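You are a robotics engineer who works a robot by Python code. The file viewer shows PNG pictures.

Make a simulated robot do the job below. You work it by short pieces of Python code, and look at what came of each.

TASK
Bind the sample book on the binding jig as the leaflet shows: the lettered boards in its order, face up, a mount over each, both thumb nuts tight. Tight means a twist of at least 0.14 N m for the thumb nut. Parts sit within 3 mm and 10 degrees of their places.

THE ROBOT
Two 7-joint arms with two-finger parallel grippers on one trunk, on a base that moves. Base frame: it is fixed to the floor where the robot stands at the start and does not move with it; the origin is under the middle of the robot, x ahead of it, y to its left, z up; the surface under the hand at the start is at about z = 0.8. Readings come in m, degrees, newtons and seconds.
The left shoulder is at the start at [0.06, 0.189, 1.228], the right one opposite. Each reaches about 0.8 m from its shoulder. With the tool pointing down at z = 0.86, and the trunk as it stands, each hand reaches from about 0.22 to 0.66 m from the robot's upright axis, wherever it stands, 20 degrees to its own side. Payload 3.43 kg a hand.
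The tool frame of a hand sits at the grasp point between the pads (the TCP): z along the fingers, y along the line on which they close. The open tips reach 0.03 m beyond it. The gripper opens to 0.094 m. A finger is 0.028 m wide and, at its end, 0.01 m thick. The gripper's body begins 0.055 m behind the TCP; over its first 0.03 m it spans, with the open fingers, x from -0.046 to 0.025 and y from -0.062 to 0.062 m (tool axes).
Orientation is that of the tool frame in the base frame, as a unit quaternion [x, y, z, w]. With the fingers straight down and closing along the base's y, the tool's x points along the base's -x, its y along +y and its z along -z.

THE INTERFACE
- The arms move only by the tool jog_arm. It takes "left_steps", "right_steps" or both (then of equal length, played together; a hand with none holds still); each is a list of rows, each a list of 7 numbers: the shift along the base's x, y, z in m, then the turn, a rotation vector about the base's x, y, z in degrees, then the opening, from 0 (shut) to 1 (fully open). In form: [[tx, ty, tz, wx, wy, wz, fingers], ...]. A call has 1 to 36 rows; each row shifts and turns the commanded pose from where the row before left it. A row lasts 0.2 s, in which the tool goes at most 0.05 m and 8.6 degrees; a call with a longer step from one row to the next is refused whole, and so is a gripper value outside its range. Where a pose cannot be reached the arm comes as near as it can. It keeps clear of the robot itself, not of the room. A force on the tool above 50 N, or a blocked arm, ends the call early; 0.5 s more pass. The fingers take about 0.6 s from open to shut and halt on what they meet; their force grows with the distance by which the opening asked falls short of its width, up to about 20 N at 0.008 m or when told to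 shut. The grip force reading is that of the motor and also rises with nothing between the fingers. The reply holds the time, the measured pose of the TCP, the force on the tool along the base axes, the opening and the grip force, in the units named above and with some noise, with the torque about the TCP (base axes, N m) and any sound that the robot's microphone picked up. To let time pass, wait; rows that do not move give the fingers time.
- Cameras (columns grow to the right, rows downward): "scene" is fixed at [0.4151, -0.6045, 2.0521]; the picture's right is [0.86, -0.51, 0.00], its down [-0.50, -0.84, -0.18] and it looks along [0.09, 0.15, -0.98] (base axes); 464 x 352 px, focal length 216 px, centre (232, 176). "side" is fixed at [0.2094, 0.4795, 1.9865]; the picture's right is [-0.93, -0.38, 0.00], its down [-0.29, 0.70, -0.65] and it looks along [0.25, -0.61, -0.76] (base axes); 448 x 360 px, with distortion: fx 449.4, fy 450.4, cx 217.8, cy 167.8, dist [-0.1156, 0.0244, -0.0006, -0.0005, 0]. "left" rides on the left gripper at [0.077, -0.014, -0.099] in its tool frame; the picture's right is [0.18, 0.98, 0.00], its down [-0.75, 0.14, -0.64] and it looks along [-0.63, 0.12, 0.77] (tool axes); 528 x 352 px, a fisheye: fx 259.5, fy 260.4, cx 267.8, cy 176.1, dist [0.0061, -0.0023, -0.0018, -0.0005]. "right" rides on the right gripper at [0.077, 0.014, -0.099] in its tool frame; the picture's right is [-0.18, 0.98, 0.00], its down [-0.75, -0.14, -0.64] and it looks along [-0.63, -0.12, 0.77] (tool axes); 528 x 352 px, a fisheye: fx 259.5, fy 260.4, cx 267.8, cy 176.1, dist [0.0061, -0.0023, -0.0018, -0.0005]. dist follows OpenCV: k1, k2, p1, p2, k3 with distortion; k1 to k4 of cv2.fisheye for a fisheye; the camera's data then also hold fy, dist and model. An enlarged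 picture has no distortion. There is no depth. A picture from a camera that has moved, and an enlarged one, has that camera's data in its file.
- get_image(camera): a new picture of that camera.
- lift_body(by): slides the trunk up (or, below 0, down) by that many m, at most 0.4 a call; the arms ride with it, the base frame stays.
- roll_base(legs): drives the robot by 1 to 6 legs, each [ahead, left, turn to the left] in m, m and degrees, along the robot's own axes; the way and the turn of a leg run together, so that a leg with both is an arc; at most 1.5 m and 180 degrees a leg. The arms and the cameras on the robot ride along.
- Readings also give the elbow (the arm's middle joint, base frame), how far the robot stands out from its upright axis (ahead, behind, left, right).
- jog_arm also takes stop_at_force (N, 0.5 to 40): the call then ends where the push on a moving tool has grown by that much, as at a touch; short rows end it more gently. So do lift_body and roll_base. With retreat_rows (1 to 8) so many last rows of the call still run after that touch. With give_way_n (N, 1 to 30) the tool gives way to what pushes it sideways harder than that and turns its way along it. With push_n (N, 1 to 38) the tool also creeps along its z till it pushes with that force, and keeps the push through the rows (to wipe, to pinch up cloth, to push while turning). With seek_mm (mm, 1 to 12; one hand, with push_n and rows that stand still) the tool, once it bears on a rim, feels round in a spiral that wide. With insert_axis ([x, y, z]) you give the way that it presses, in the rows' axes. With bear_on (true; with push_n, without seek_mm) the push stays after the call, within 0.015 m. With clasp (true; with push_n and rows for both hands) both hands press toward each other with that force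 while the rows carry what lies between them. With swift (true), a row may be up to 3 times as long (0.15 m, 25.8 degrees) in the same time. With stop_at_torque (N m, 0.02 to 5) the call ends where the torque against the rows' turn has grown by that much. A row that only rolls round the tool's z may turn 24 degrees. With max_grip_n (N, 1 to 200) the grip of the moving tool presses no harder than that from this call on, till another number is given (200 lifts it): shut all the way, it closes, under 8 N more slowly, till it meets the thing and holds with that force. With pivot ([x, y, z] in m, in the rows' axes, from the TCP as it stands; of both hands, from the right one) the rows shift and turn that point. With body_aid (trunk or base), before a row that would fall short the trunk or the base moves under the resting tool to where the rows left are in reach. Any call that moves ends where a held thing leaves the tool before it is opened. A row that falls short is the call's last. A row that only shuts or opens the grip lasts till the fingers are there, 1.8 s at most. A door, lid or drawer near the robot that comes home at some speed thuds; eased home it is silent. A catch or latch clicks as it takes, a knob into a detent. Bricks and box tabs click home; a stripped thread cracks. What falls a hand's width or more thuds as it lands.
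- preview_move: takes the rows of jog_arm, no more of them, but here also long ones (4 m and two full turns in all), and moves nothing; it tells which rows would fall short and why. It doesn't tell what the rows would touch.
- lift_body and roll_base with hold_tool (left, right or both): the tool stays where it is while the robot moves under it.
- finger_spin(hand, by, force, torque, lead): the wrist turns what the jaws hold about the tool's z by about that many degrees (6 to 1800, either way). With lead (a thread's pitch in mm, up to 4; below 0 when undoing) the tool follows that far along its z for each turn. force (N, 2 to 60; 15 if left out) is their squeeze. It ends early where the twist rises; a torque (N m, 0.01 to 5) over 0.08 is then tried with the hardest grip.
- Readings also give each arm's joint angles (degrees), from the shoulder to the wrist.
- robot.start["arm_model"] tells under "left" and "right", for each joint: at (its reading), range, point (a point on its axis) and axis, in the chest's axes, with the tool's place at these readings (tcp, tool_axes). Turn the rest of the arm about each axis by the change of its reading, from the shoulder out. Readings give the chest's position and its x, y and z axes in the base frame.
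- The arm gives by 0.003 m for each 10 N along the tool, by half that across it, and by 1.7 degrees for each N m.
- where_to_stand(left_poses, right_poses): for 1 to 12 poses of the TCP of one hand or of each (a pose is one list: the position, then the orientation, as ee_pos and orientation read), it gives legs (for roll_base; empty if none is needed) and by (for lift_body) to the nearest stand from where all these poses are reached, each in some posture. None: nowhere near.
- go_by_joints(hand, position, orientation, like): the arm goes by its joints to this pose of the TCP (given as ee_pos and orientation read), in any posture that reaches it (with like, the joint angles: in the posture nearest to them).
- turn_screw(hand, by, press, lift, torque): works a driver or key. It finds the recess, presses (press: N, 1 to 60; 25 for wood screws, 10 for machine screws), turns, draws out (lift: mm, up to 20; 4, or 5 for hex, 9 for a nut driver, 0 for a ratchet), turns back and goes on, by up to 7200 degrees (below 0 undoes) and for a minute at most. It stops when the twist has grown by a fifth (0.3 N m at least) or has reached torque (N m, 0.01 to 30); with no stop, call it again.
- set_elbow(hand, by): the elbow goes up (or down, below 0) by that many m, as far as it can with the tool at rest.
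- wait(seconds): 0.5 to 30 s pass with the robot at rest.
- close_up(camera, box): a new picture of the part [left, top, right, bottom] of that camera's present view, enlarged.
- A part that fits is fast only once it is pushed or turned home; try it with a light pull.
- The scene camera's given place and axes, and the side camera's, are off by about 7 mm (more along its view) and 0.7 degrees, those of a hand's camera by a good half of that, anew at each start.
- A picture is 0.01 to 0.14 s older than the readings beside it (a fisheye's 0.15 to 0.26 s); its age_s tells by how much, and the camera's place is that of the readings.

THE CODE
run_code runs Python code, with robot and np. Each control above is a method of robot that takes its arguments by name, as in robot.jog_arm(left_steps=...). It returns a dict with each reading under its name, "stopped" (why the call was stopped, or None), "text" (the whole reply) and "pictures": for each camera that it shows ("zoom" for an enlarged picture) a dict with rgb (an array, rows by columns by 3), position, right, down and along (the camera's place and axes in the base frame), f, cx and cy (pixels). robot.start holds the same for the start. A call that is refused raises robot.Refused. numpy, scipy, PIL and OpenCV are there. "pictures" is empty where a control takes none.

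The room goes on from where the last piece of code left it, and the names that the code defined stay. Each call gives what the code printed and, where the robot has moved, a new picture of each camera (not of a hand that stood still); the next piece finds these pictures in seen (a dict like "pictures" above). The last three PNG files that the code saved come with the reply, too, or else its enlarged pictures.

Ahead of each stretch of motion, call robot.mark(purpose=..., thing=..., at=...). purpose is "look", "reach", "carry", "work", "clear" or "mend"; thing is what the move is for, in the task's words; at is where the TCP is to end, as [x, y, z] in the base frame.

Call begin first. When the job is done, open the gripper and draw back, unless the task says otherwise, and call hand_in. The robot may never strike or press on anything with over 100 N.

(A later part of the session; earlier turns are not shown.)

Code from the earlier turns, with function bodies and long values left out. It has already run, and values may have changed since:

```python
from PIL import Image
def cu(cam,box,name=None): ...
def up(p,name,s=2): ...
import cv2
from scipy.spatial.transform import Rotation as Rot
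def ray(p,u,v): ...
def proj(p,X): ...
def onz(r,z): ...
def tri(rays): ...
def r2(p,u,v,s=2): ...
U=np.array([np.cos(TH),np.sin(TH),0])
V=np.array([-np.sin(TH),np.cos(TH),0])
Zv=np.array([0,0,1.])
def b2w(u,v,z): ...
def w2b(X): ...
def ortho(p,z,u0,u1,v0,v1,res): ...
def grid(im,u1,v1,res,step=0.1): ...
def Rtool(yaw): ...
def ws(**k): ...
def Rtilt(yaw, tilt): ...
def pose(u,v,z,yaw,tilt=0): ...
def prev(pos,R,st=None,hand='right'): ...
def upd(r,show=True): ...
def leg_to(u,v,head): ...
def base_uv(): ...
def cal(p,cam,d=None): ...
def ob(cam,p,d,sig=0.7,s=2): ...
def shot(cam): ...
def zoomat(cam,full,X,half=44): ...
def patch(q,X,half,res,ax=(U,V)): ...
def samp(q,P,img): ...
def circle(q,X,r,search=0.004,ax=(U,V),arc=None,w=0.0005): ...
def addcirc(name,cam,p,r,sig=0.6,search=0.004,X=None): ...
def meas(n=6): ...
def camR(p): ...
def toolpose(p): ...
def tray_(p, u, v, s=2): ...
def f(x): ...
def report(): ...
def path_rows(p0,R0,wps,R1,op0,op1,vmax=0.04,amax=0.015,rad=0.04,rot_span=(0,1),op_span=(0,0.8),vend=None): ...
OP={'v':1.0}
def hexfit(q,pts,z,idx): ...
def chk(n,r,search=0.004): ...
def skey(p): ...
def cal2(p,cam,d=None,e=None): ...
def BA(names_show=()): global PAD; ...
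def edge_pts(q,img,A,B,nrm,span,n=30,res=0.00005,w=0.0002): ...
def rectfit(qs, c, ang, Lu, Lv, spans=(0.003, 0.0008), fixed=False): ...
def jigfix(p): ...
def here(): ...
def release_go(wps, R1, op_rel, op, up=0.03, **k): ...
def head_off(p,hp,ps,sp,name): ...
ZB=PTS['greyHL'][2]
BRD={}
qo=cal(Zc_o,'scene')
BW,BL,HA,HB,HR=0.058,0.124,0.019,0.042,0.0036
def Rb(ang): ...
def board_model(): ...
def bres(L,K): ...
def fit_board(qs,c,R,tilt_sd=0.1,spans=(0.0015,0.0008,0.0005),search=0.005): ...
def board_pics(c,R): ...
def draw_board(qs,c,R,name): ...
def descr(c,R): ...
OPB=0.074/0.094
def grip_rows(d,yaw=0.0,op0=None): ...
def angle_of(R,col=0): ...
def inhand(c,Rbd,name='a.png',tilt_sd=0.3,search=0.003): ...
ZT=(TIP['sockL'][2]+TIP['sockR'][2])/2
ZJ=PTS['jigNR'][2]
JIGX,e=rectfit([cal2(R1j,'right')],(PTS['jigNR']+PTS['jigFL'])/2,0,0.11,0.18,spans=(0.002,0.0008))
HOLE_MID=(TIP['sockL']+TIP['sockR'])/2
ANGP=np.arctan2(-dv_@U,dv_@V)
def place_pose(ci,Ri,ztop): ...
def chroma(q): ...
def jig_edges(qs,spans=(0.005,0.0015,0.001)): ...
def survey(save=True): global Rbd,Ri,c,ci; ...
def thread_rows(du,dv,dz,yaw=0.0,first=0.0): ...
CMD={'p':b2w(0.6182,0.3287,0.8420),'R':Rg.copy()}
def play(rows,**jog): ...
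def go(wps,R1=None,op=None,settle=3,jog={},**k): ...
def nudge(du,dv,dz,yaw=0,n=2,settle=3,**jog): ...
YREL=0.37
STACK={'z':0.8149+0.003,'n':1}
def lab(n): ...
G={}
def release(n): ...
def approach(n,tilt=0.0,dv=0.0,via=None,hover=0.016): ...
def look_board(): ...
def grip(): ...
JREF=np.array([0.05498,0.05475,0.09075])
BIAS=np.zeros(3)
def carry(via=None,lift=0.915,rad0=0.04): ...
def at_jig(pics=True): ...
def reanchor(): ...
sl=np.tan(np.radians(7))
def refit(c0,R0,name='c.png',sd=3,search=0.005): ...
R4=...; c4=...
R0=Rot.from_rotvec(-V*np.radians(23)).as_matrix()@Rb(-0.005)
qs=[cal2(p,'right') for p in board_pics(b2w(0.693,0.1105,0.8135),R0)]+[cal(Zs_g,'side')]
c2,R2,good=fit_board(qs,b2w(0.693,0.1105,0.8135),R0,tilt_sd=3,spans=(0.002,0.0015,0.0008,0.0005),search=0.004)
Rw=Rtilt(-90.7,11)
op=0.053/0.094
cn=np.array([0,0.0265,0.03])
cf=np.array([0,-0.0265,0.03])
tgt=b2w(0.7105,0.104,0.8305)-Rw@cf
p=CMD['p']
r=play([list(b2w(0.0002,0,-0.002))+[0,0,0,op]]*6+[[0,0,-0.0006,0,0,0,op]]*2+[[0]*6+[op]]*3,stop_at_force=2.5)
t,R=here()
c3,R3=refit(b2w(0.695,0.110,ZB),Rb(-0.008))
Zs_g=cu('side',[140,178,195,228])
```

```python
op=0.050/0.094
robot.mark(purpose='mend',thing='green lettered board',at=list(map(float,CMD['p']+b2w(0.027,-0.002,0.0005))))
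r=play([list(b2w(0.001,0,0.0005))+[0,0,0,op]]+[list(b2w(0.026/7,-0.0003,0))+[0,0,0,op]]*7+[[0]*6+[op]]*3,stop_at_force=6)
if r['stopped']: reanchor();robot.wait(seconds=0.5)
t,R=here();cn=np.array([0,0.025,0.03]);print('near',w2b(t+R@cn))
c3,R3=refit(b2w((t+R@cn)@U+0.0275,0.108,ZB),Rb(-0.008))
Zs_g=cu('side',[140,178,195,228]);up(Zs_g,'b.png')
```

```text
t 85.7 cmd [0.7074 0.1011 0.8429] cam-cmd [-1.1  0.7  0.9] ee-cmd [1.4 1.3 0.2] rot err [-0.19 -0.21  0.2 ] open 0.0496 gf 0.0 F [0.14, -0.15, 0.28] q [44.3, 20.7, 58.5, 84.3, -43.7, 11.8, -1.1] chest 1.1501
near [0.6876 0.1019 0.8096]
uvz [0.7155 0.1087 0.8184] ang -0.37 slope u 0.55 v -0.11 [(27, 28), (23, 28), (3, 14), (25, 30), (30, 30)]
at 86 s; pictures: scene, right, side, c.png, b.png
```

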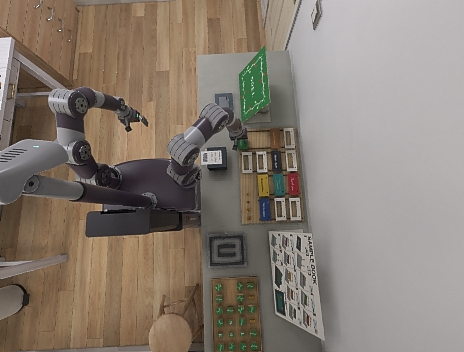

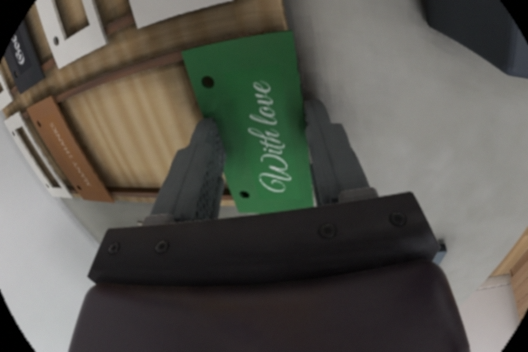

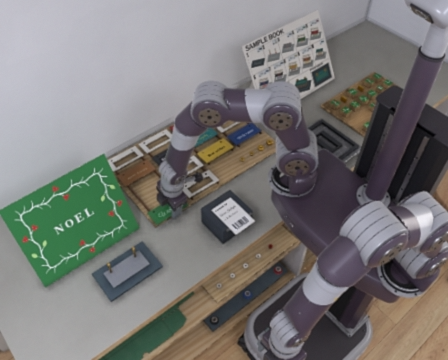

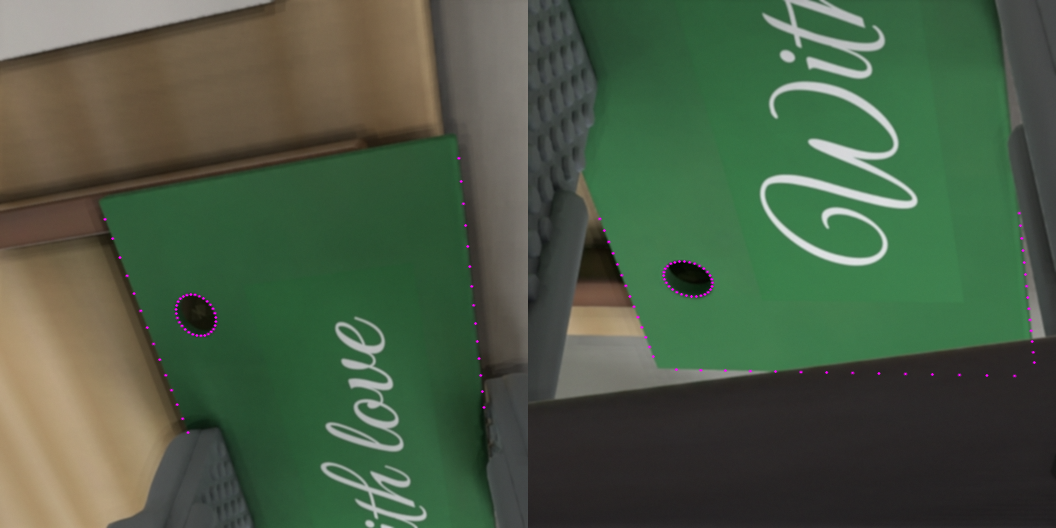

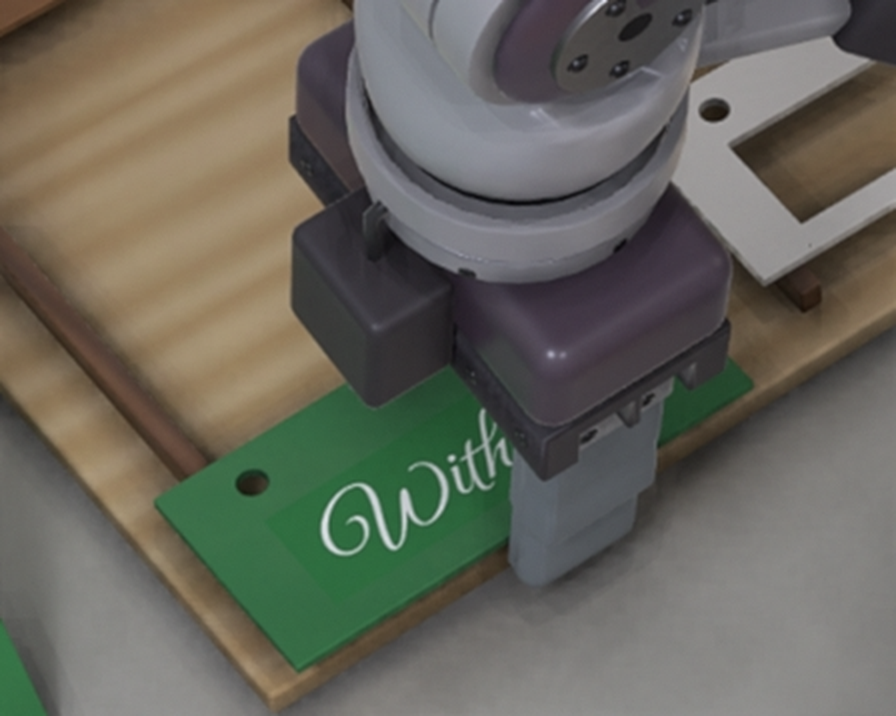

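```python
ZIN=0.021
G.update(n='green',tilt=0,dv=0,cin=np.array([0,0,ZIN]));BRD['green']=np.array([c3@U,c3@V,np.radians(angle_of(R3)),0.058,0.124])
Rw=Rtool(-90-YREL+angle_of(R3));tgt=b2w(c3@U+0.0005,c3@V,ZB+ZIN+0.002)
robot.mark(purpose='mend',thing='green lettered board',at=list(map(float,tgt)))
p1=CMD['p']+b2w(0.002,0,0.003)
rows=[list(p1-CMD['p'])+[0,0,0,OPB],[0]*6+[OPB]]+path_rows(p1,CMD['R'],[tgt],Rw,OPB,OPB,amax=0.003,vmax=0.005)+[[0]*6+[OPB]]*3
play(rows);ok=look_board();print(ok)
def grip_rows(d,yaw=0.0):
    op0=OP['v'];lat=np.r_[d[:2],0];dz=np.r_[0,0,d[2]]
    mv=[list(map(float,np.r_[lat*0.8+dz*0.3,0,0,yaw,op0])),list(map(float,np.r_[lat*0.2+dz*0.45,0,0,0,op0])),list(map(float,np.r_[dz*0.25,0,0,0,op0]))] if abs(d[2])>0.006 else [list(map(float,np.r_[d,0,0,yaw,op0]))]
    return mv+[[0]*6+[op0-0.06],[0]*6+[0.45],[0]*6+[0.45]]
if ok: print(grip())
```

```text
t 87.6 cmd [0.716  0.1087 0.8411] cam-cmd [-0.3 -0.2 -1.8] ee-cmd [ 1.6  1.2 -0.7] rot err [-0.01 -0.22  0.1 ] open 0.0739 gf 0.2 F [-0.23, -0.19, 0.22] q [49.0, 44.7, 21.0, 100.7, -0.6, 13.3, -47.6] chest 1.1543
on tray uvz [0.7161 0.1085 0.817 ] ang -0.40 slope u 0.64 v 0.12 [(28, 28), (28, 28), (6, 14), (23, 30), (26, 30)] d [ 0.4  0.  -1.2] dyaw -0.14
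True
t 89.1 cmd [0.7164 0.1087 0.8399] cam-cmd [ 0.   1.9 -0.6] ee-cmd [ 0.2  0.8 -0.8] rot err [-0.08 -0.12  0.09] open 0.0572 gf 20.1 F [-0.19, 0.19, -0.15] q [48.9, 45.0, 21.0, 100.4, -0.7, 13.6, -47.5] chest 1.1543
board uvz [0.7165 0.111  0.8184] ang -0.42 slope u 0.62 v 0.07 [(28, 28), (24, 28), (0, 14), (24, 30), (25, 30)] 
 in tool [-0.3402  0.0046 20.8162] rel yaw 0.23 n [0.1452 0.4961]
True
at 89 s; pictures: scene, right, side, a.png, b.png
```

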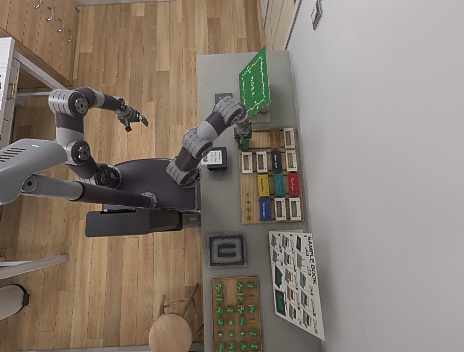

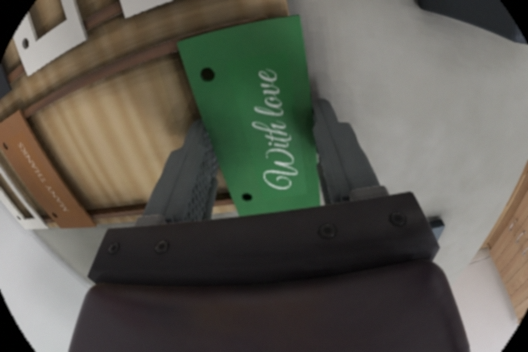

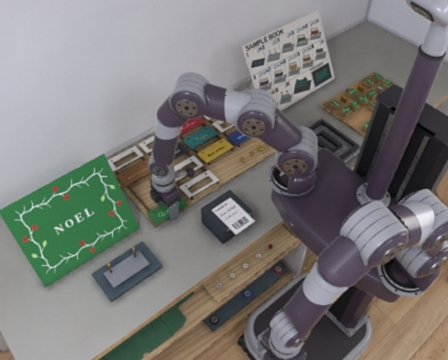

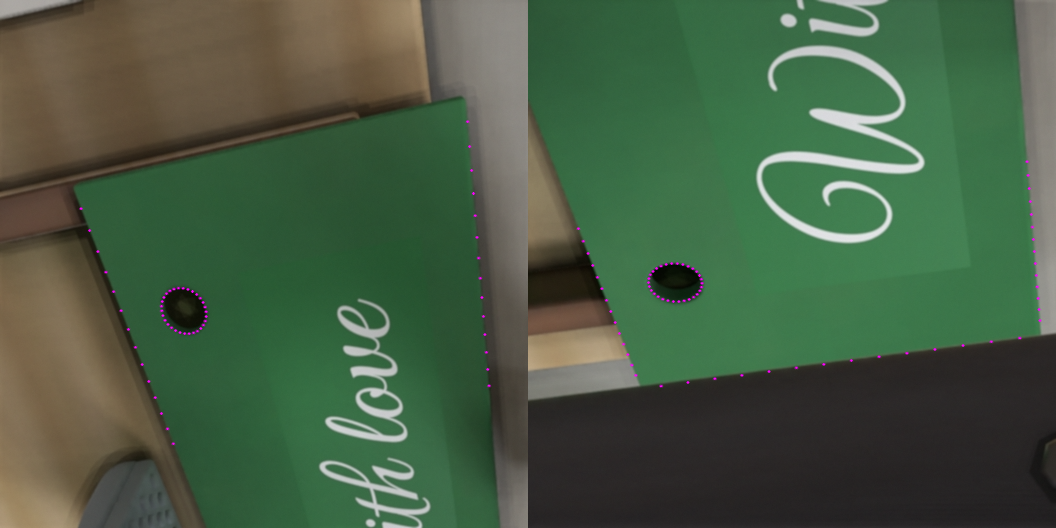

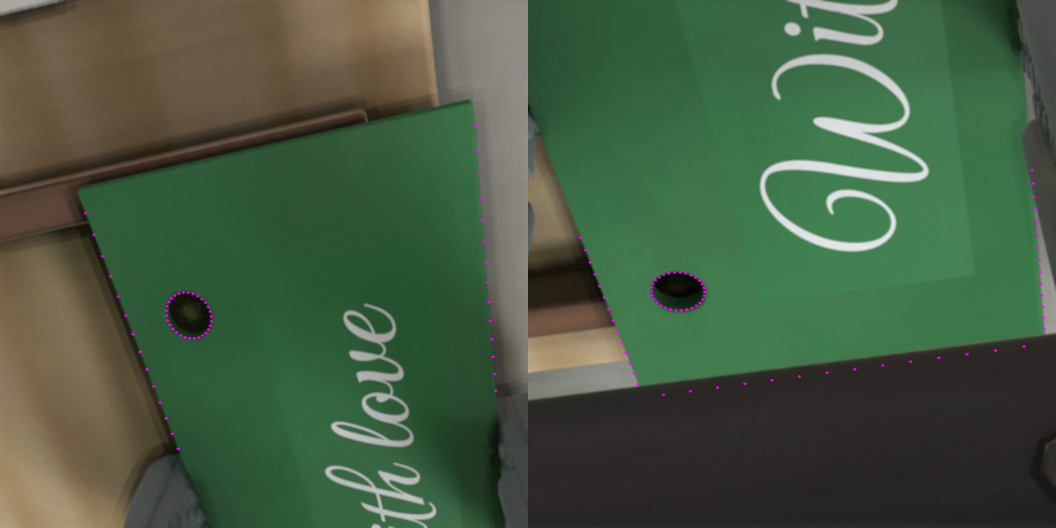

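```python
def carry(via=None,lift=0.915,rad0=0.04):
    ci,Ri=G['ci'],G['Ri'];Rp=G['Rpick']
    yaw=np.degrees(ANGP)-angle_of(Rp@Ri); Rg=Rot.from_rotvec(Zv*np.radians(yaw)).as_matrix()@Rp
    c=np.r_[HOLE_MID[:2],ZT+0.0085]-Rb(ANGP)[:,0]*HA; tgt=c-Rg@ci-BIAS
    robot.mark(purpose='carry',thing=lab(G['n']),at=list(map(float,tgt+Zv*(STACK['z']+0.011-ZT-0.0085))))
    via=[b2w(0.66,0.13,0.922)] if via is None else via
    r=go([np.r_[CMD['p'][:2],lift]]+via+[np.r_[tgt[:2],0.922],tgt],Rg,rad=[rad0]+[0.08]*len(via)+[0.02],rot_span=(0.15,0.85),vmax=0.034,amax=0.009)
    if r['stopped']: return False
    return at_jig()
print(carry(via=[b2w(0.665,0.16,0.922)]))
```

```text
t 92.4 cmd [0.6175 0.3282 0.8976] cam-cmd [ 0.3 -0.  -0.8] ee-cmd [-0.6  1.7 -0.8] rot err [ 0.02 -0.4  -0.  ] open 0.0572 gf 20.4 F [0.0, 0.06, -0.42] q [21.1, 54.9, 8.0, 75.0, -0.6, 41.8, -20.4] chest 1.1495
board uvz [0.618  0.3286 0.8759] ang 0.09 slope u 0.96 v 0.20 [(19, 28), (24, 28), (0, 14), (22, 30), (24, 30)] 
 in tool [-0.3993 -0.0021 20.9764] rel yaw 0.22 n [0.1793 0.5594]
hand off [-1.2   0.6   8.21] [24, 24, 24] e [-1.7  0.6  0.3] | fixed off [-1.04  1.71  7.51] res 0.23 r 3.61 3.09 yaw -0.01
False
at 92 s; pictures: scene, right, side, a.png, c.png
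```

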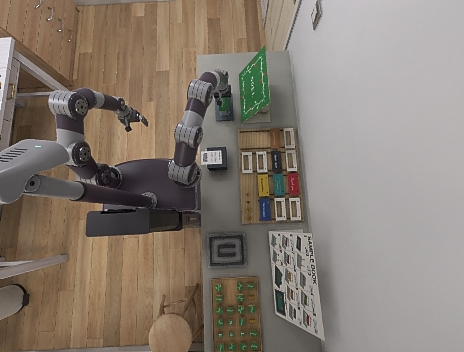

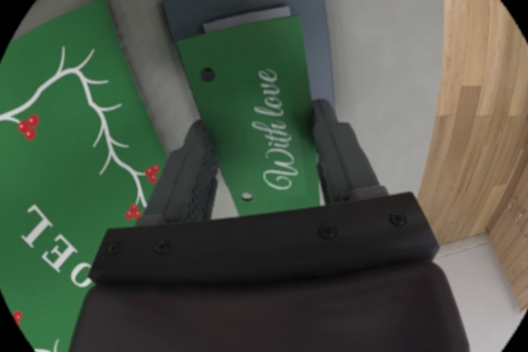

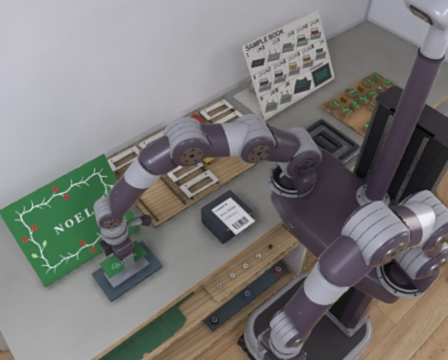

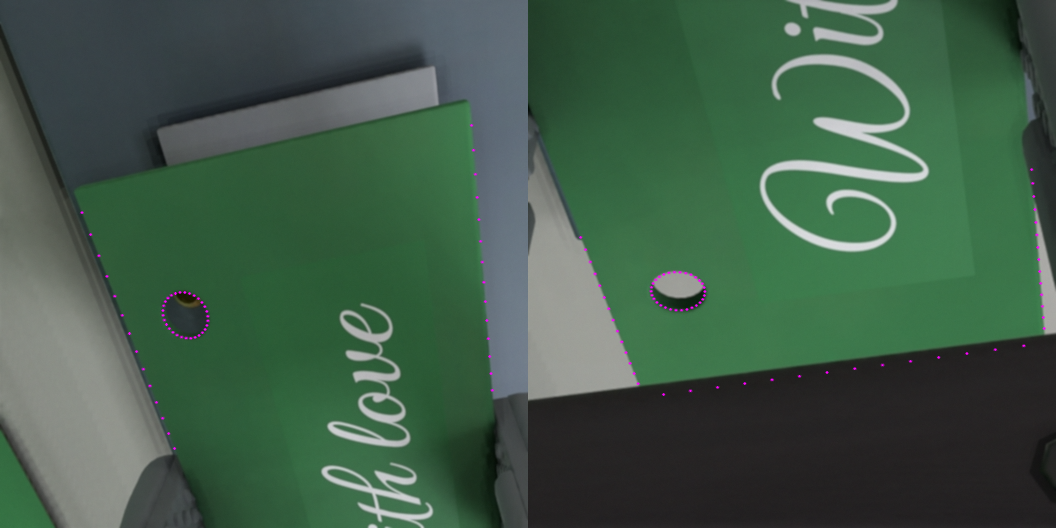

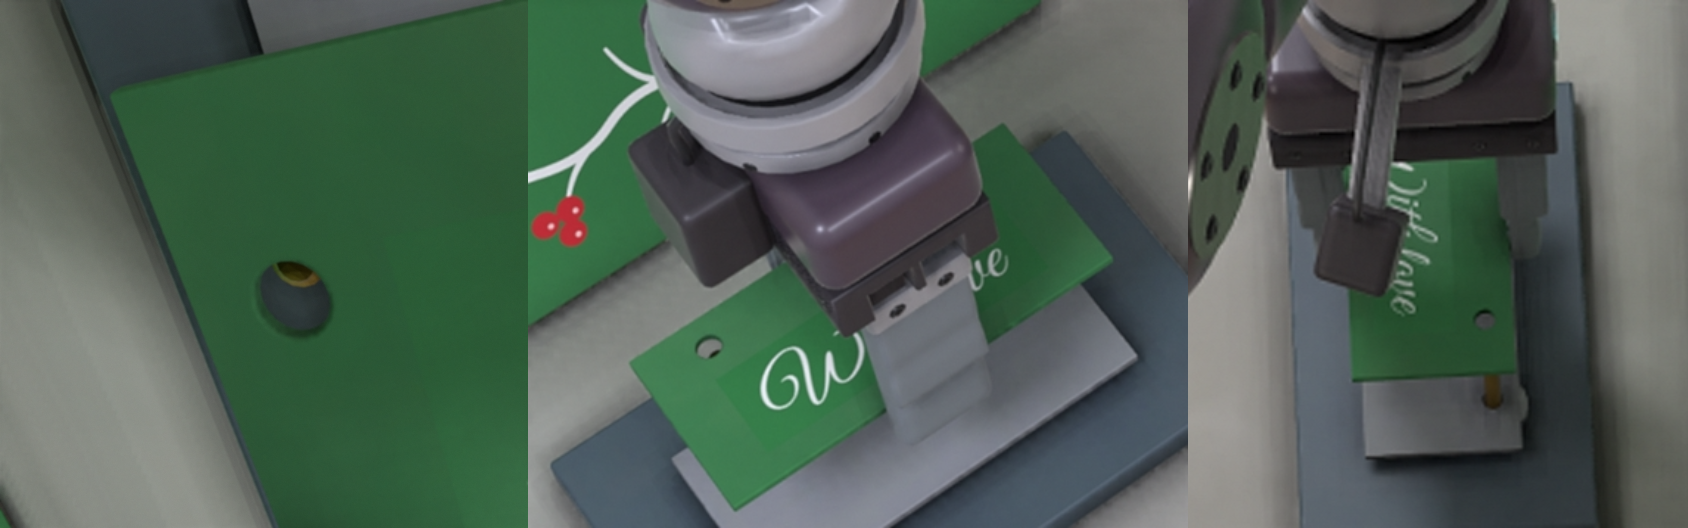

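```python
def thread(off=None,gap=0.0015):
    off=G['off'] if off is None else off
    dz=(STACK['z']+gap-(G['ztop']-G['low']))*1000
    first=-max(0,min(off[2]-5.0,3.0))
    r=play(thread_rows(-off[0],-off[1],dz,yaw=-G['yaw'] if abs(G['yaw'])>0.25 else 0.0,first=first),stop_at_force=4)
    t,R=here();zt=(t+R@G['ci'])[2];print('board top %.4f'%zt,'above its place %.1f'%((zt-STACK['z']-0.003)*1000))
    Zs_b=cu('side',[90,228,160,290]);Zc_b=cu('scene',[208,88,240,120]);Rh=cu('right',[160,30,260,130]);f=lambda p:cv2.resize(p['rgb'],(int(p['rgb'].shape[1]*528/p['rgb'].shape[0]),528))
    Image.fromarray(np.hstack([f(Rh),f(Zs_b),f(Zc_b)[:,100:600]])).save('d.png')
    return zt<ZT-0.003 or (r['stopped'] is None)
print(thread(np.array([-1.0,0.8,7.9])))
```

```text
t 95.7 cmd [0.6185 0.3274 0.8501] cam-cmd [-1.5 -1.2  0. ] ee-cmd [-0.8 -0.2  1.3] rot err [ 0.02 -0.41 -0.08] open 0.0572 gf 19.8 F [-0.3, 0.09, -0.14] q [21.3, 60.5, 9.6, 72.0, -0.6, 37.7, -20.6] chest 1.1495
board top 0.8292 above its place 8.3
True
at 96 s; pictures: scene, right, side, d.png
```

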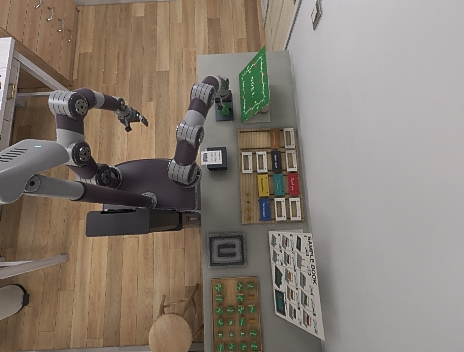

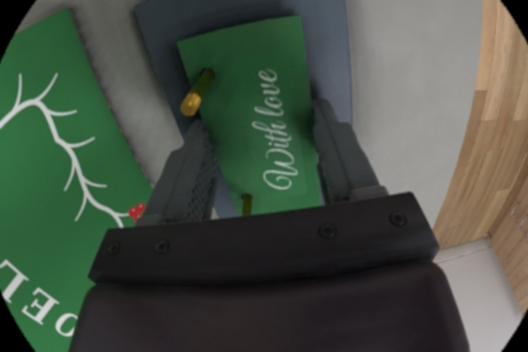

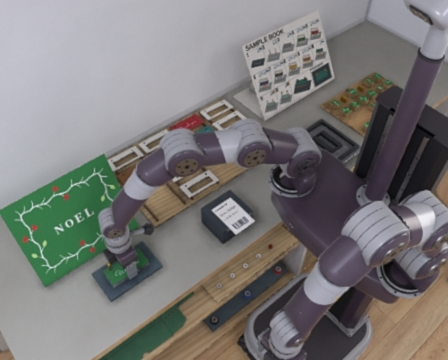

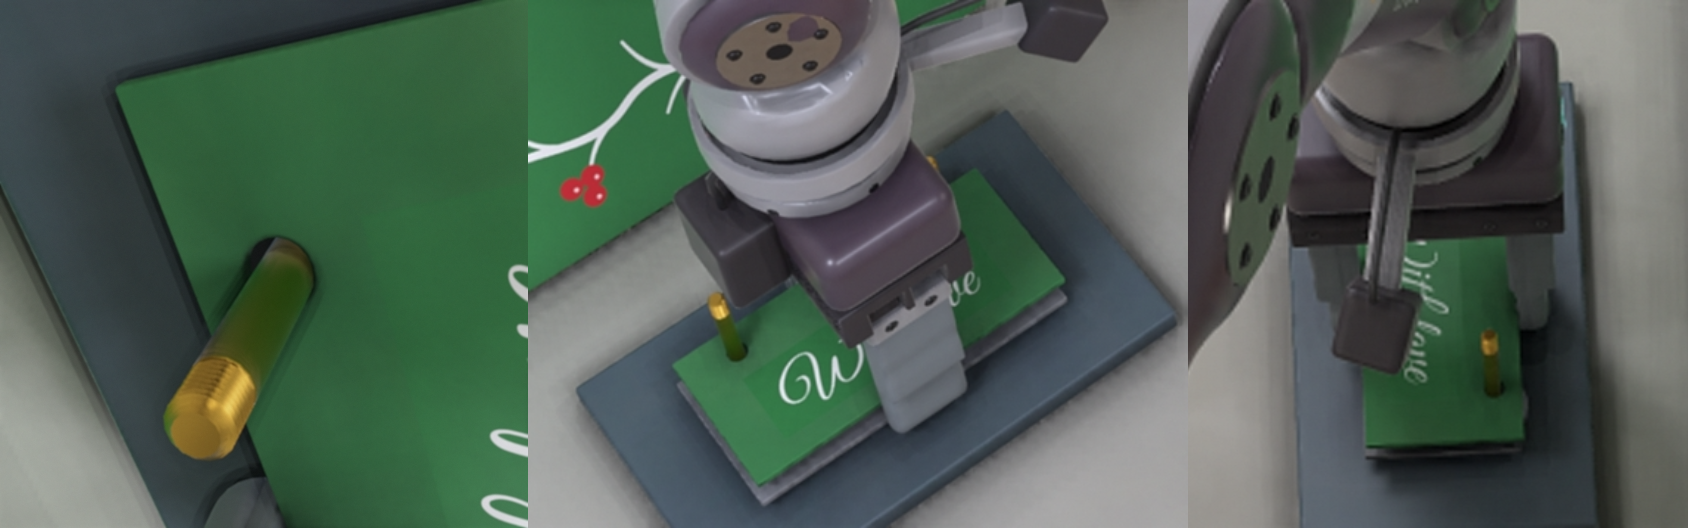

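```python
Za=cu('side',[115,215,175,265]);Zb=cu('scene',[208,95,240,127]);up(Za,'a.png');up(Zb,'b.png')
t,R=here()
for X in ([0.077,0.014,-0.099],[0.11,0.014,-0.11]): print(proj(cal(Za,'side'),t+R@X)*2,proj(cal(Zb,'scene'),t+R@X)*2)
```

```text
[[474.446  253.0185]] [[391.1512 277.7891]]
[[610.1228 131.7416]] [[393.0589 380.304 ]]
at 96 s; pictures: a.png, b.png
```

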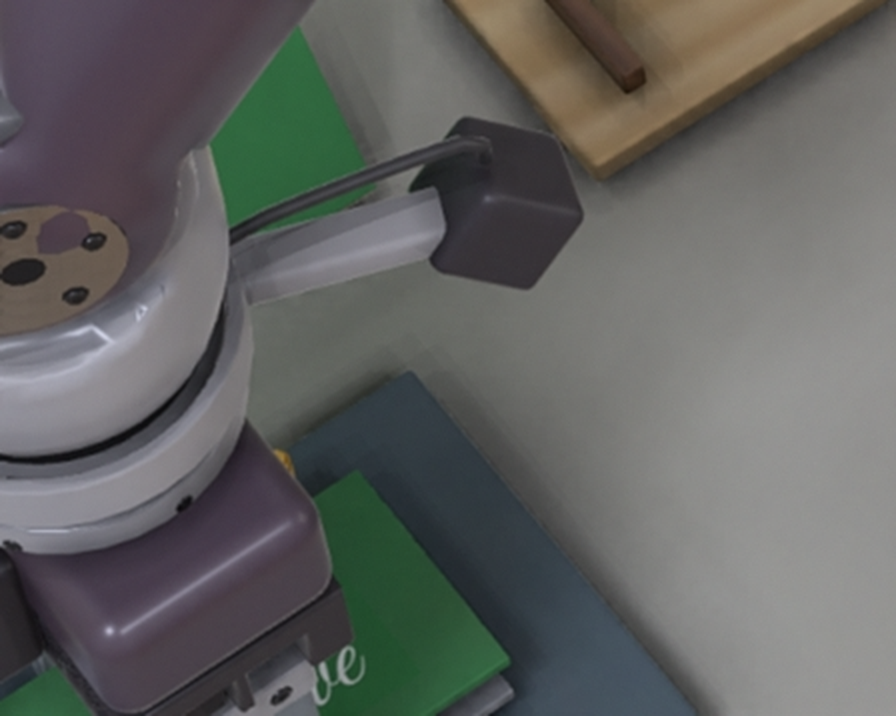

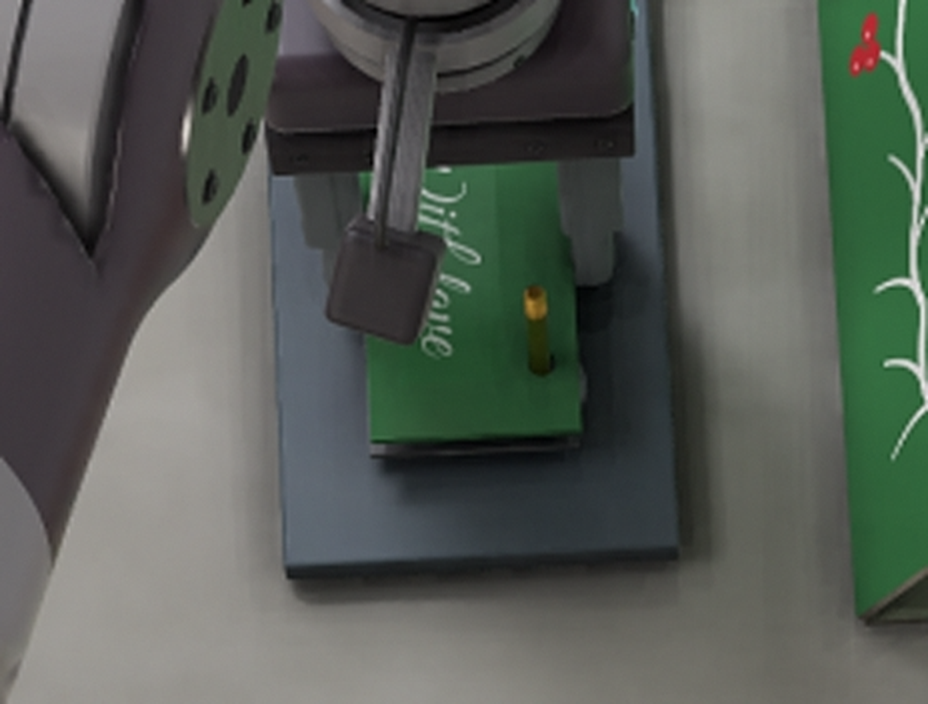

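```python
def approach(n,tilt=0.0,dv=0.0,via=None,hover=0.019,zv=0.905,back=0.0,up_=True):
    x=BRD[n];Rw=Rot.from_rotvec(-V*np.radians(tilt)).as_matrix()@Rtool(-90-YREL+np.degrees(x[2]))
    G.update(n=n,tilt=tilt,dv=dv,cin=np.array([dv,0,ZIN]))
    c0=b2w(x[0],x[1],ZB);tgt=c0-Rw@G['cin']+Zv*hover;p=CMD['p']
    robot.mark(purpose='reach',thing=lab(n),at=list(map(float,tgt-Zv*hover)))
    via=[b2w(0.67,0.13,0.922)] if via is None else via
    go(([np.r_[p[:2],0.922]] if up_ else [])+via+[np.r_[tgt[:2],zv]-U*back,tgt],Rw,op=OPB,rad=([0.03] if up_ else [])+[0.08]*len(via)+[0.04],rot_span=(0.15,0.85))
    return look_board()
def placed():
    STACK['n']+=1;STACK['z']+=0.003
def stack_view(name='d.png'):
    Zs_k=cu('side',[105,248,150,284]);Zc_k=cu('scene',[213,95,239,121]);f=lambda p:cv2.resize(p['rgb'],(int(p['rgb'].shape[1]*600/p['rgb'].shape[0]),600),interpolation=cv2.INTER_CUBIC)
    Image.fromarray(np.hstack([f(Zs_k),f(Zc_k)[:,100:700]])).save(name);return Zs_k,Zc_k
release('green');placed();ok=approach('m5',dv=0.008);print(ok)
if ok: print(grip())
Zs_k,Zc_k=stack_view()
```

```text
t 96.4 cmd [0.6185 0.3274 0.8501] cam-cmd [-1.9 -1.2 -0.2] ee-cmd [-1.1 -0.   1. ] rot err [-0.04 -0.37 -0.07] open 0.074 gf 0.1 F [-0.3, 0.04, 0.08] q [21.3, 60.6, 9.5, 72.0, -0.6, 37.8, -20.6] chest 1.1495
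t 102.2 cmd [ 0.9059 -0.3045  0.8581] cam-cmd [-2.4  0.8  0.6] ee-cmd [-1.2  1.8  1.2] rot err [-0.05 -0.24  0.13] open 0.074 gf 0.1 F [0.07, 0.04, -0.25] q [110.1, 58.3, 11.9, 70.7, 0.1, 38.7, -109.1] chest 1.1491
on tray uvz [ 0.905  -0.3114  0.817 ] ang -0.50 slope u 0.02 v -0.03 [(28, 28), (28, 28), (14, 14), (26, 30), (25, 30)] d [  1.5   0.3 -20.7] dyaw 0.05
True
t 104.4 cmd [ 0.9074 -0.3043  0.8373] cam-cmd [-0.1  1.1  1. ] ee-cmd [0.1 2.9 0.6] rot err [ 0.   -0.41  0.11] open 0.0568 gf 20.1 F [0.18, -0.43, 3.35] q [109.9, 61.8, 11.9, 68.1, 0.2, 37.8, -109.0] chest 1.1491
board uvz [ 0.9074 -0.3127  0.8189] ang -0.61 slope u 0.69 v 0.08 [(28, 28), (16, 22), (14, 14), (24, 30), (24, 30)] 
 in tool [ 9.5652 -0.0662 19.402 ] rel yaw 0.33 n [0.0758 0.2765]
True
at 104 s; pictures: scene, right, side, a.png, b.png, d.png
```

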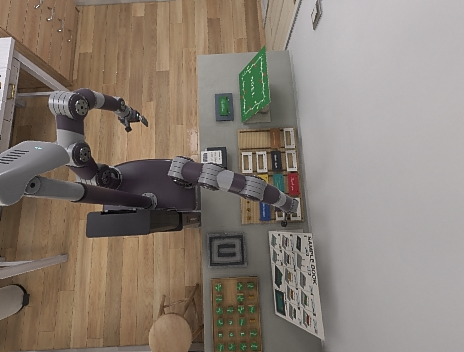

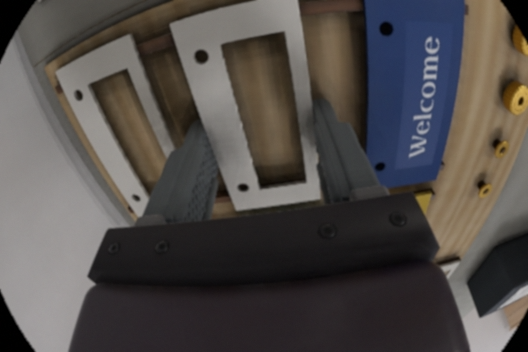

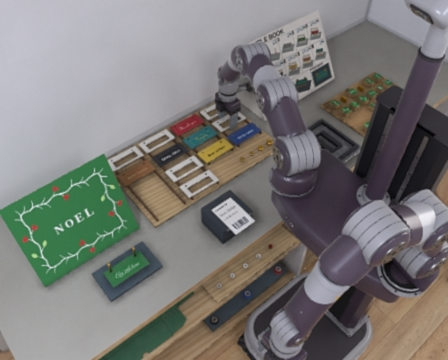

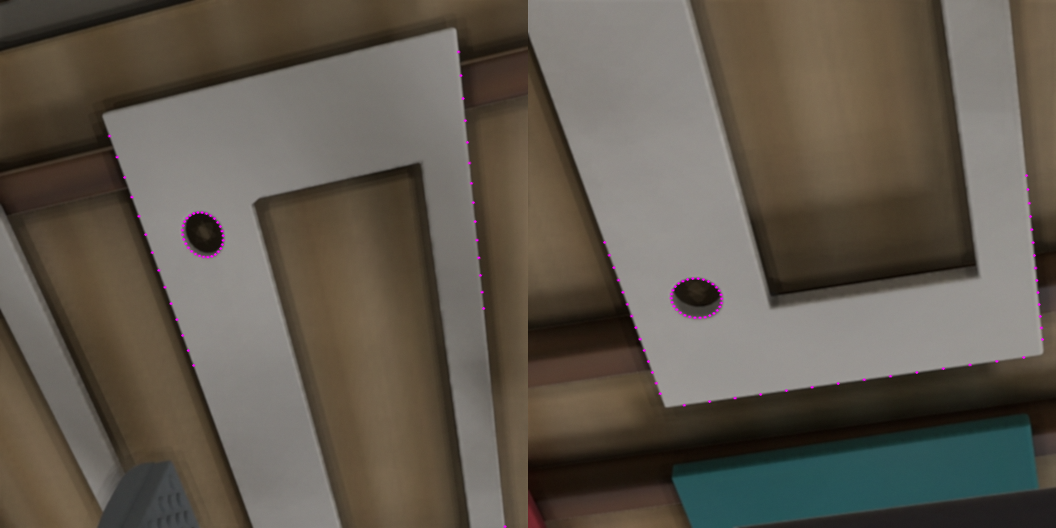

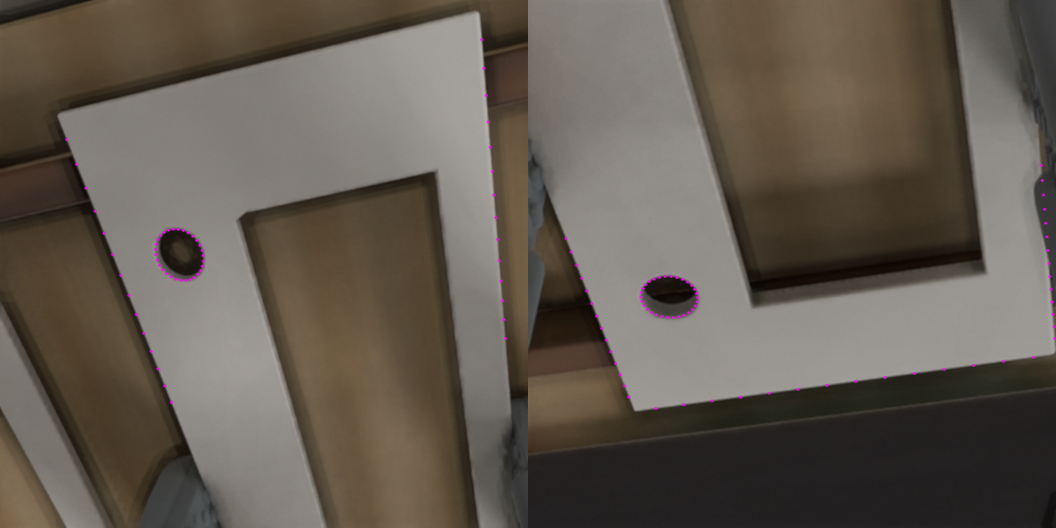

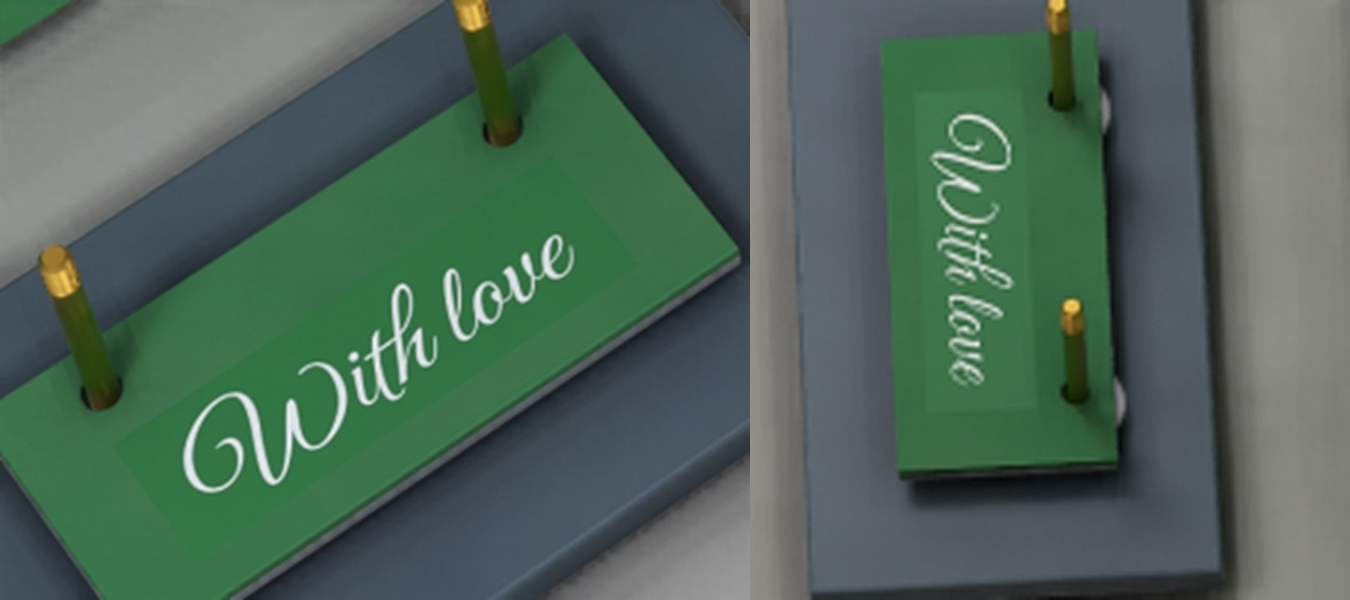

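```python
ZIN=0.0214
def at_jig(pics=True):
    t,R=here();c,Rbd,ci,Ri=inhand(t+R@G['ci'],R@G['Ri'],search=0.002);G.update(ci=ci,Ri=Ri)
    q=cal2(cu('right',[160,0,350,30]),'right');y,g=jig_edges([q]);o=q['position']
    s=(JREF[0]+JREF[1])/(y[0]+y[1]);a=Rb(JIGX[2]);C=b2w(*JIGX[:2],ZJ)
    Pa=C+a[:,0]*(y[0]-y[1])/2-a[:,1]*y[2];Pt=C+a[:,0]*(JREF[0]-JREF[1])/2-a[:,1]*JREF[2]
    e=Pt-(o+(Pa-o)*s); mh=c+Rbd[:,0]*HA+e
    Zs_b=cu('side',[90,228,154,280]);qsb=cal(Zs_b,'side');Zc_b=cu('scene',[208,88,240,120]);qcb=cal(Zc_b,'scene')
    hR=circle(qcb,c+e+Rbd@[HA,-HB,0],HR,0.003,w=0.0008);hL=circle(qsb,c+e+Rbd@[HA,HB,0],HR,0.003,w=0.0008)
    half=Rbd[:,1]*HB
    dR=hR[0]-qcb['position'];dL=hL[0]-qsb['position']
    mf,res=tri([(qcb['position']+half,dR/np.linalg.norm(dR)),(qsb['position']-half,dL/np.linalg.norm(dL))])
    oh=w2b(mh-HOLE_MID)*1000;of=w2b(mf-HOLE_MID)*1000;yaw=angle_of(Rbd)-np.degrees(ANGP)
    print('hand off',np.round(oh,2),g,'e',np.round(w2b(e)*1000,1),'| fixed off',np.round(of,2),'res %.2f'%(res[0]*2000),'r %.2f %.2f'%(hR[1]*1000,hL[1]*1000),'yaw %.2f'%yaw)
    G['off']=0.65*oh+0.35*of;G['yaw']=yaw;G['agree']=np.linalg.norm((oh-of)[:2])<1.4 and abs((oh-of)[2])<2 and min(g)>12
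    G['ztop']=ZT+G['off'][2]/1000;G['low']=(c+Rbd[:,0]*HA-(t+R@[0,0,0.03]))[2]+0.029*abs(R[2,1])+0.014*abs(R[2,0])
    Rh=zoomat('right',shot('right'),c+Rbd@[HA,-HB,0]);f=lambda p:cv2.resize(p['rgb'],(int(p['rgb'].shape[1]*528/p['rgb'].shape[0]),528))
    Image.fromarray(np.hstack([f(Rh),f(Zs_b),f(Zc_b)[:,100:600]])).save('c.png')
    return G['agree']
def finish(ok):
    if not ok: return False
    off=G['off']
    if np.linalg.norm(off[:2])>2.2 and np.linalg.norm(off[:2])<5:
        nudge(-off[0],-off[1],-max(0,off[2]-6.0))
        if not at_jig(): return False
    if np.linalg.norm(G['off'][:2])>2.2: return False
    return thread()
ok=carry(via=[b2w(0.70,0.08,0.922)]);print(ok);print(finish(ok))
```

```text
t 111.1 cmd [0.6174 0.3381 0.8962] cam-cmd [ 2.8 -0.  -1. ] ee-cmd [1.9 0.8 0.2] rot err [ 0.12 -0.29  0.17] open 0.0568 gf 20.6 F [0.01, 0.0, 0.16] q [21.0, 54.7, 12.2, 68.6, -0.3, 44.2, -20.6] chest 1.1486
board uvz [0.6204 0.3286 0.8756] ang 0.24 slope u 0.54 v 0.14 [(28, 28), (15, 17), (14, 14), (23, 30), (26, 30)] 
 in tool [ 9.5108 -0.0623 19.5618] rel yaw 0.29 n [0.0148 0.2539]
hand off [1.82 1.3  7.13] [23, 24, 22] e [-1.1  1.2 -0.3] | fixed off [1.77 1.68 7.1 ] res 0.62 r 3.65 3.68 yaw 0.14
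True
t 112.2 cmd [0.6156 0.3367 0.895 ] cam-cmd [ 1.3  1.  -2. ] ee-cmd [ 1.   1.9 -1.6] rot err [ 0.03 -0.22  0.24] open 0.0568 gf 20.3 F [0.21, -0.24, -0.03] q [20.8, 54.4, 12.5, 69.1, -0.4, 43.8, -20.4] chest 1.1486
board uvz [0.6171 0.3281 0.8735] ang 0.31 slope u 0.48 v 0.02 [(28, 28), (15, 17), (14, 14), (23, 30), (26, 30)] 
 in tool [ 9.5153 -0.0687 19.5428] rel yaw 0.30 n [-0.0079  0.2645]
hand off [-1.06 -0.58  6.99] [15, 24, 23] e [-0.7 -0.3  1.6] | fixed off [-1.18  0.02  6.72] res 0.54 r 3.60 3.65 yaw 0.21
t 115.2 cmd [0.6167 0.337  0.853 ] cam-cmd [ 1.2 -0.5  0.1] ee-cmd [2.  1.2 0.4] rot err [ 0.1  -0.24  0.21] open 0.0568 gf 19.7 F [0.27, -0.33, -0.1] q [20.8, 59.8, 13.4, 65.9, -0.4, 40.6, -20.4] chest 1.1486
board top 0.8335 above its place 9.6
True
at 115 s; pictures: scene, right, side, a.png, c.png, d.png
```

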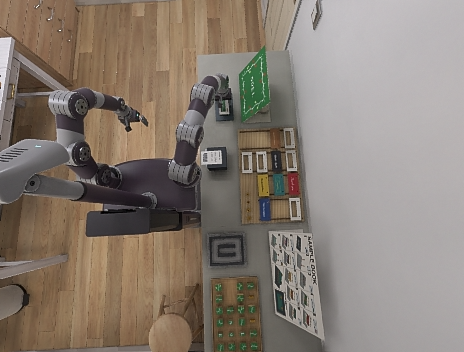

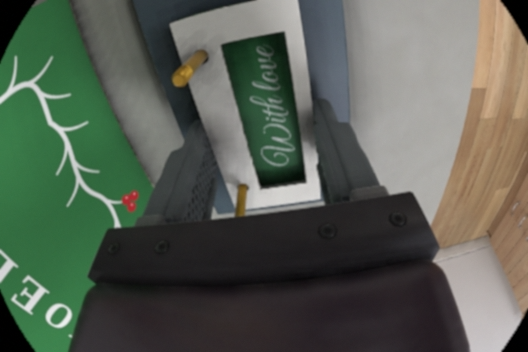

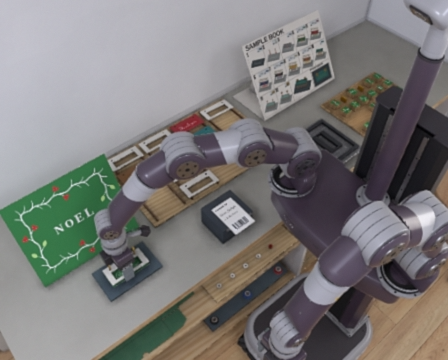

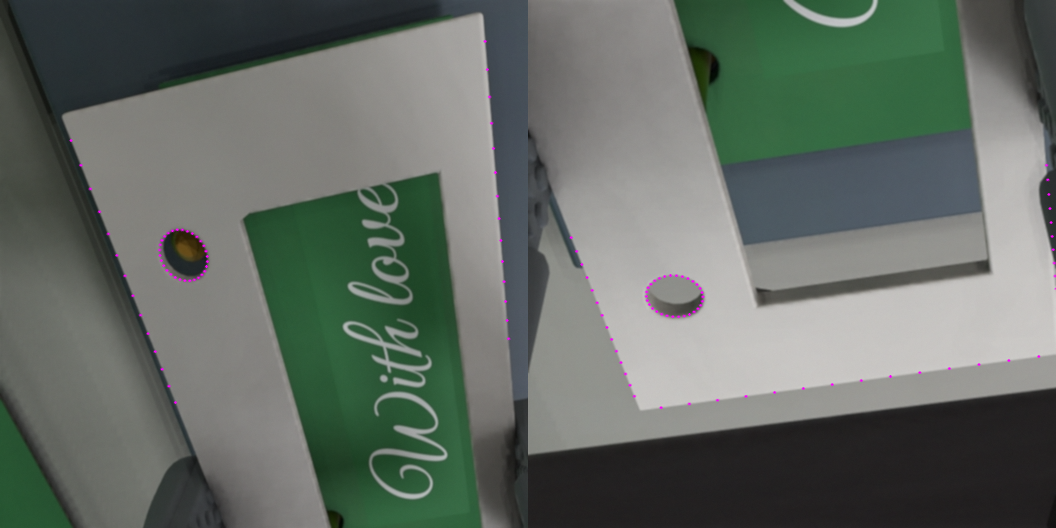

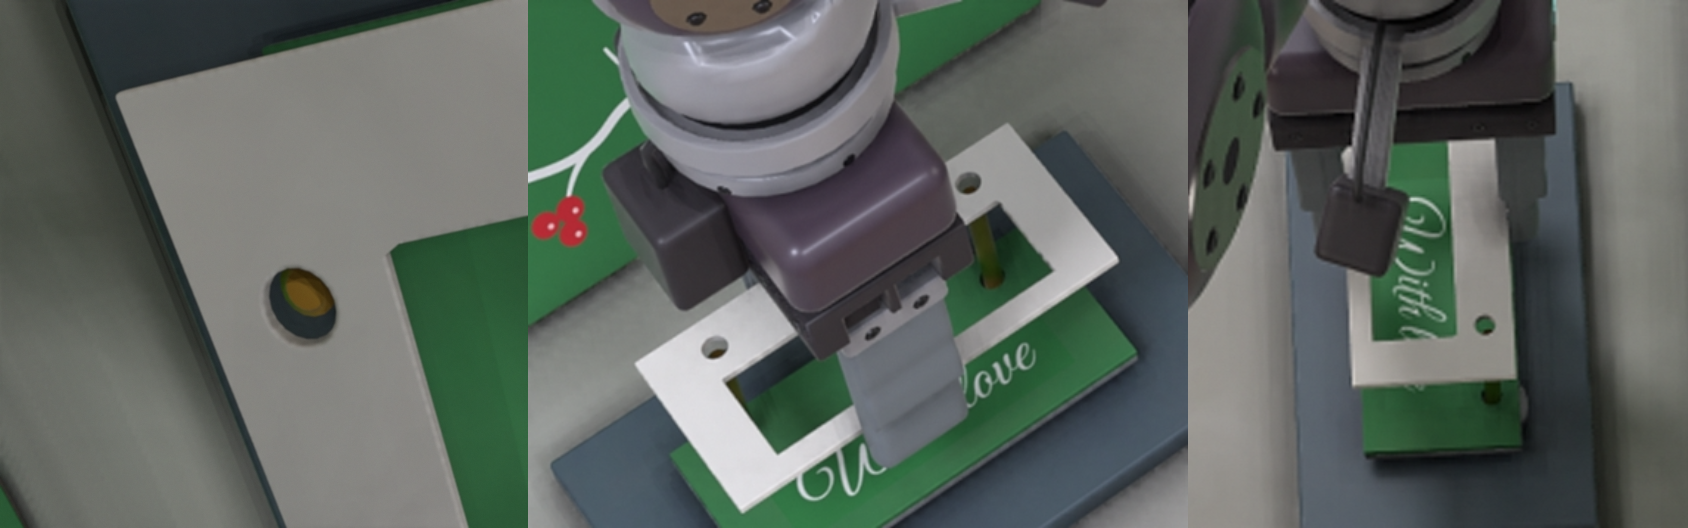

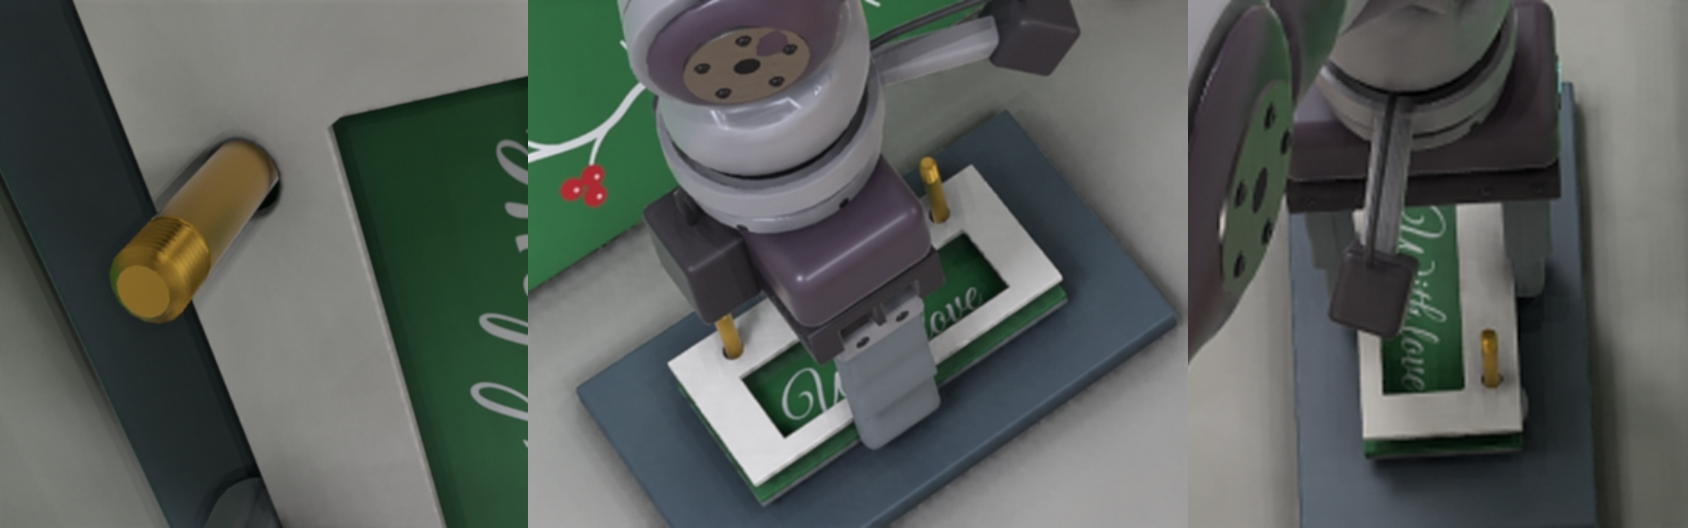

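```python
BIAS=b2w(0.0008,0.0009,0)
for uv in((600,108),(630,0),(612,105),(648,0)): print(uv,[w2b(onz(r2(qo,*uv),z_))[:2] for z_ in(0,0.08,0.12)])
Zw1=cu('scene',[278,0,338,60]);up(Zw1,'a.png');Zw2=cu('side',[0,150,90,240]);up(Zw2,'b.png');Zw3=cu('side',[330,0,448,95]);up(Zw3,'c.png')
```

```text
(600, 108) [array([1.2727, 1.3802]), array([1.2482, 1.3131]), array([1.236 , 1.2796])]
(630, 0) [array([1.3368, 1.5668]), array([1.3097, 1.4924]), array([1.2962, 1.4552])]
(612, 105) [array([1.2915, 1.3843]), array([1.2662, 1.317 ]), array([1.2536, 1.2834])]
(648, 0) [array([1.3645, 1.5651]), array([1.3364, 1.4908]), array([1.3223, 1.4536])]
at 115 s; pictures: a.png, b.png, c.png
```

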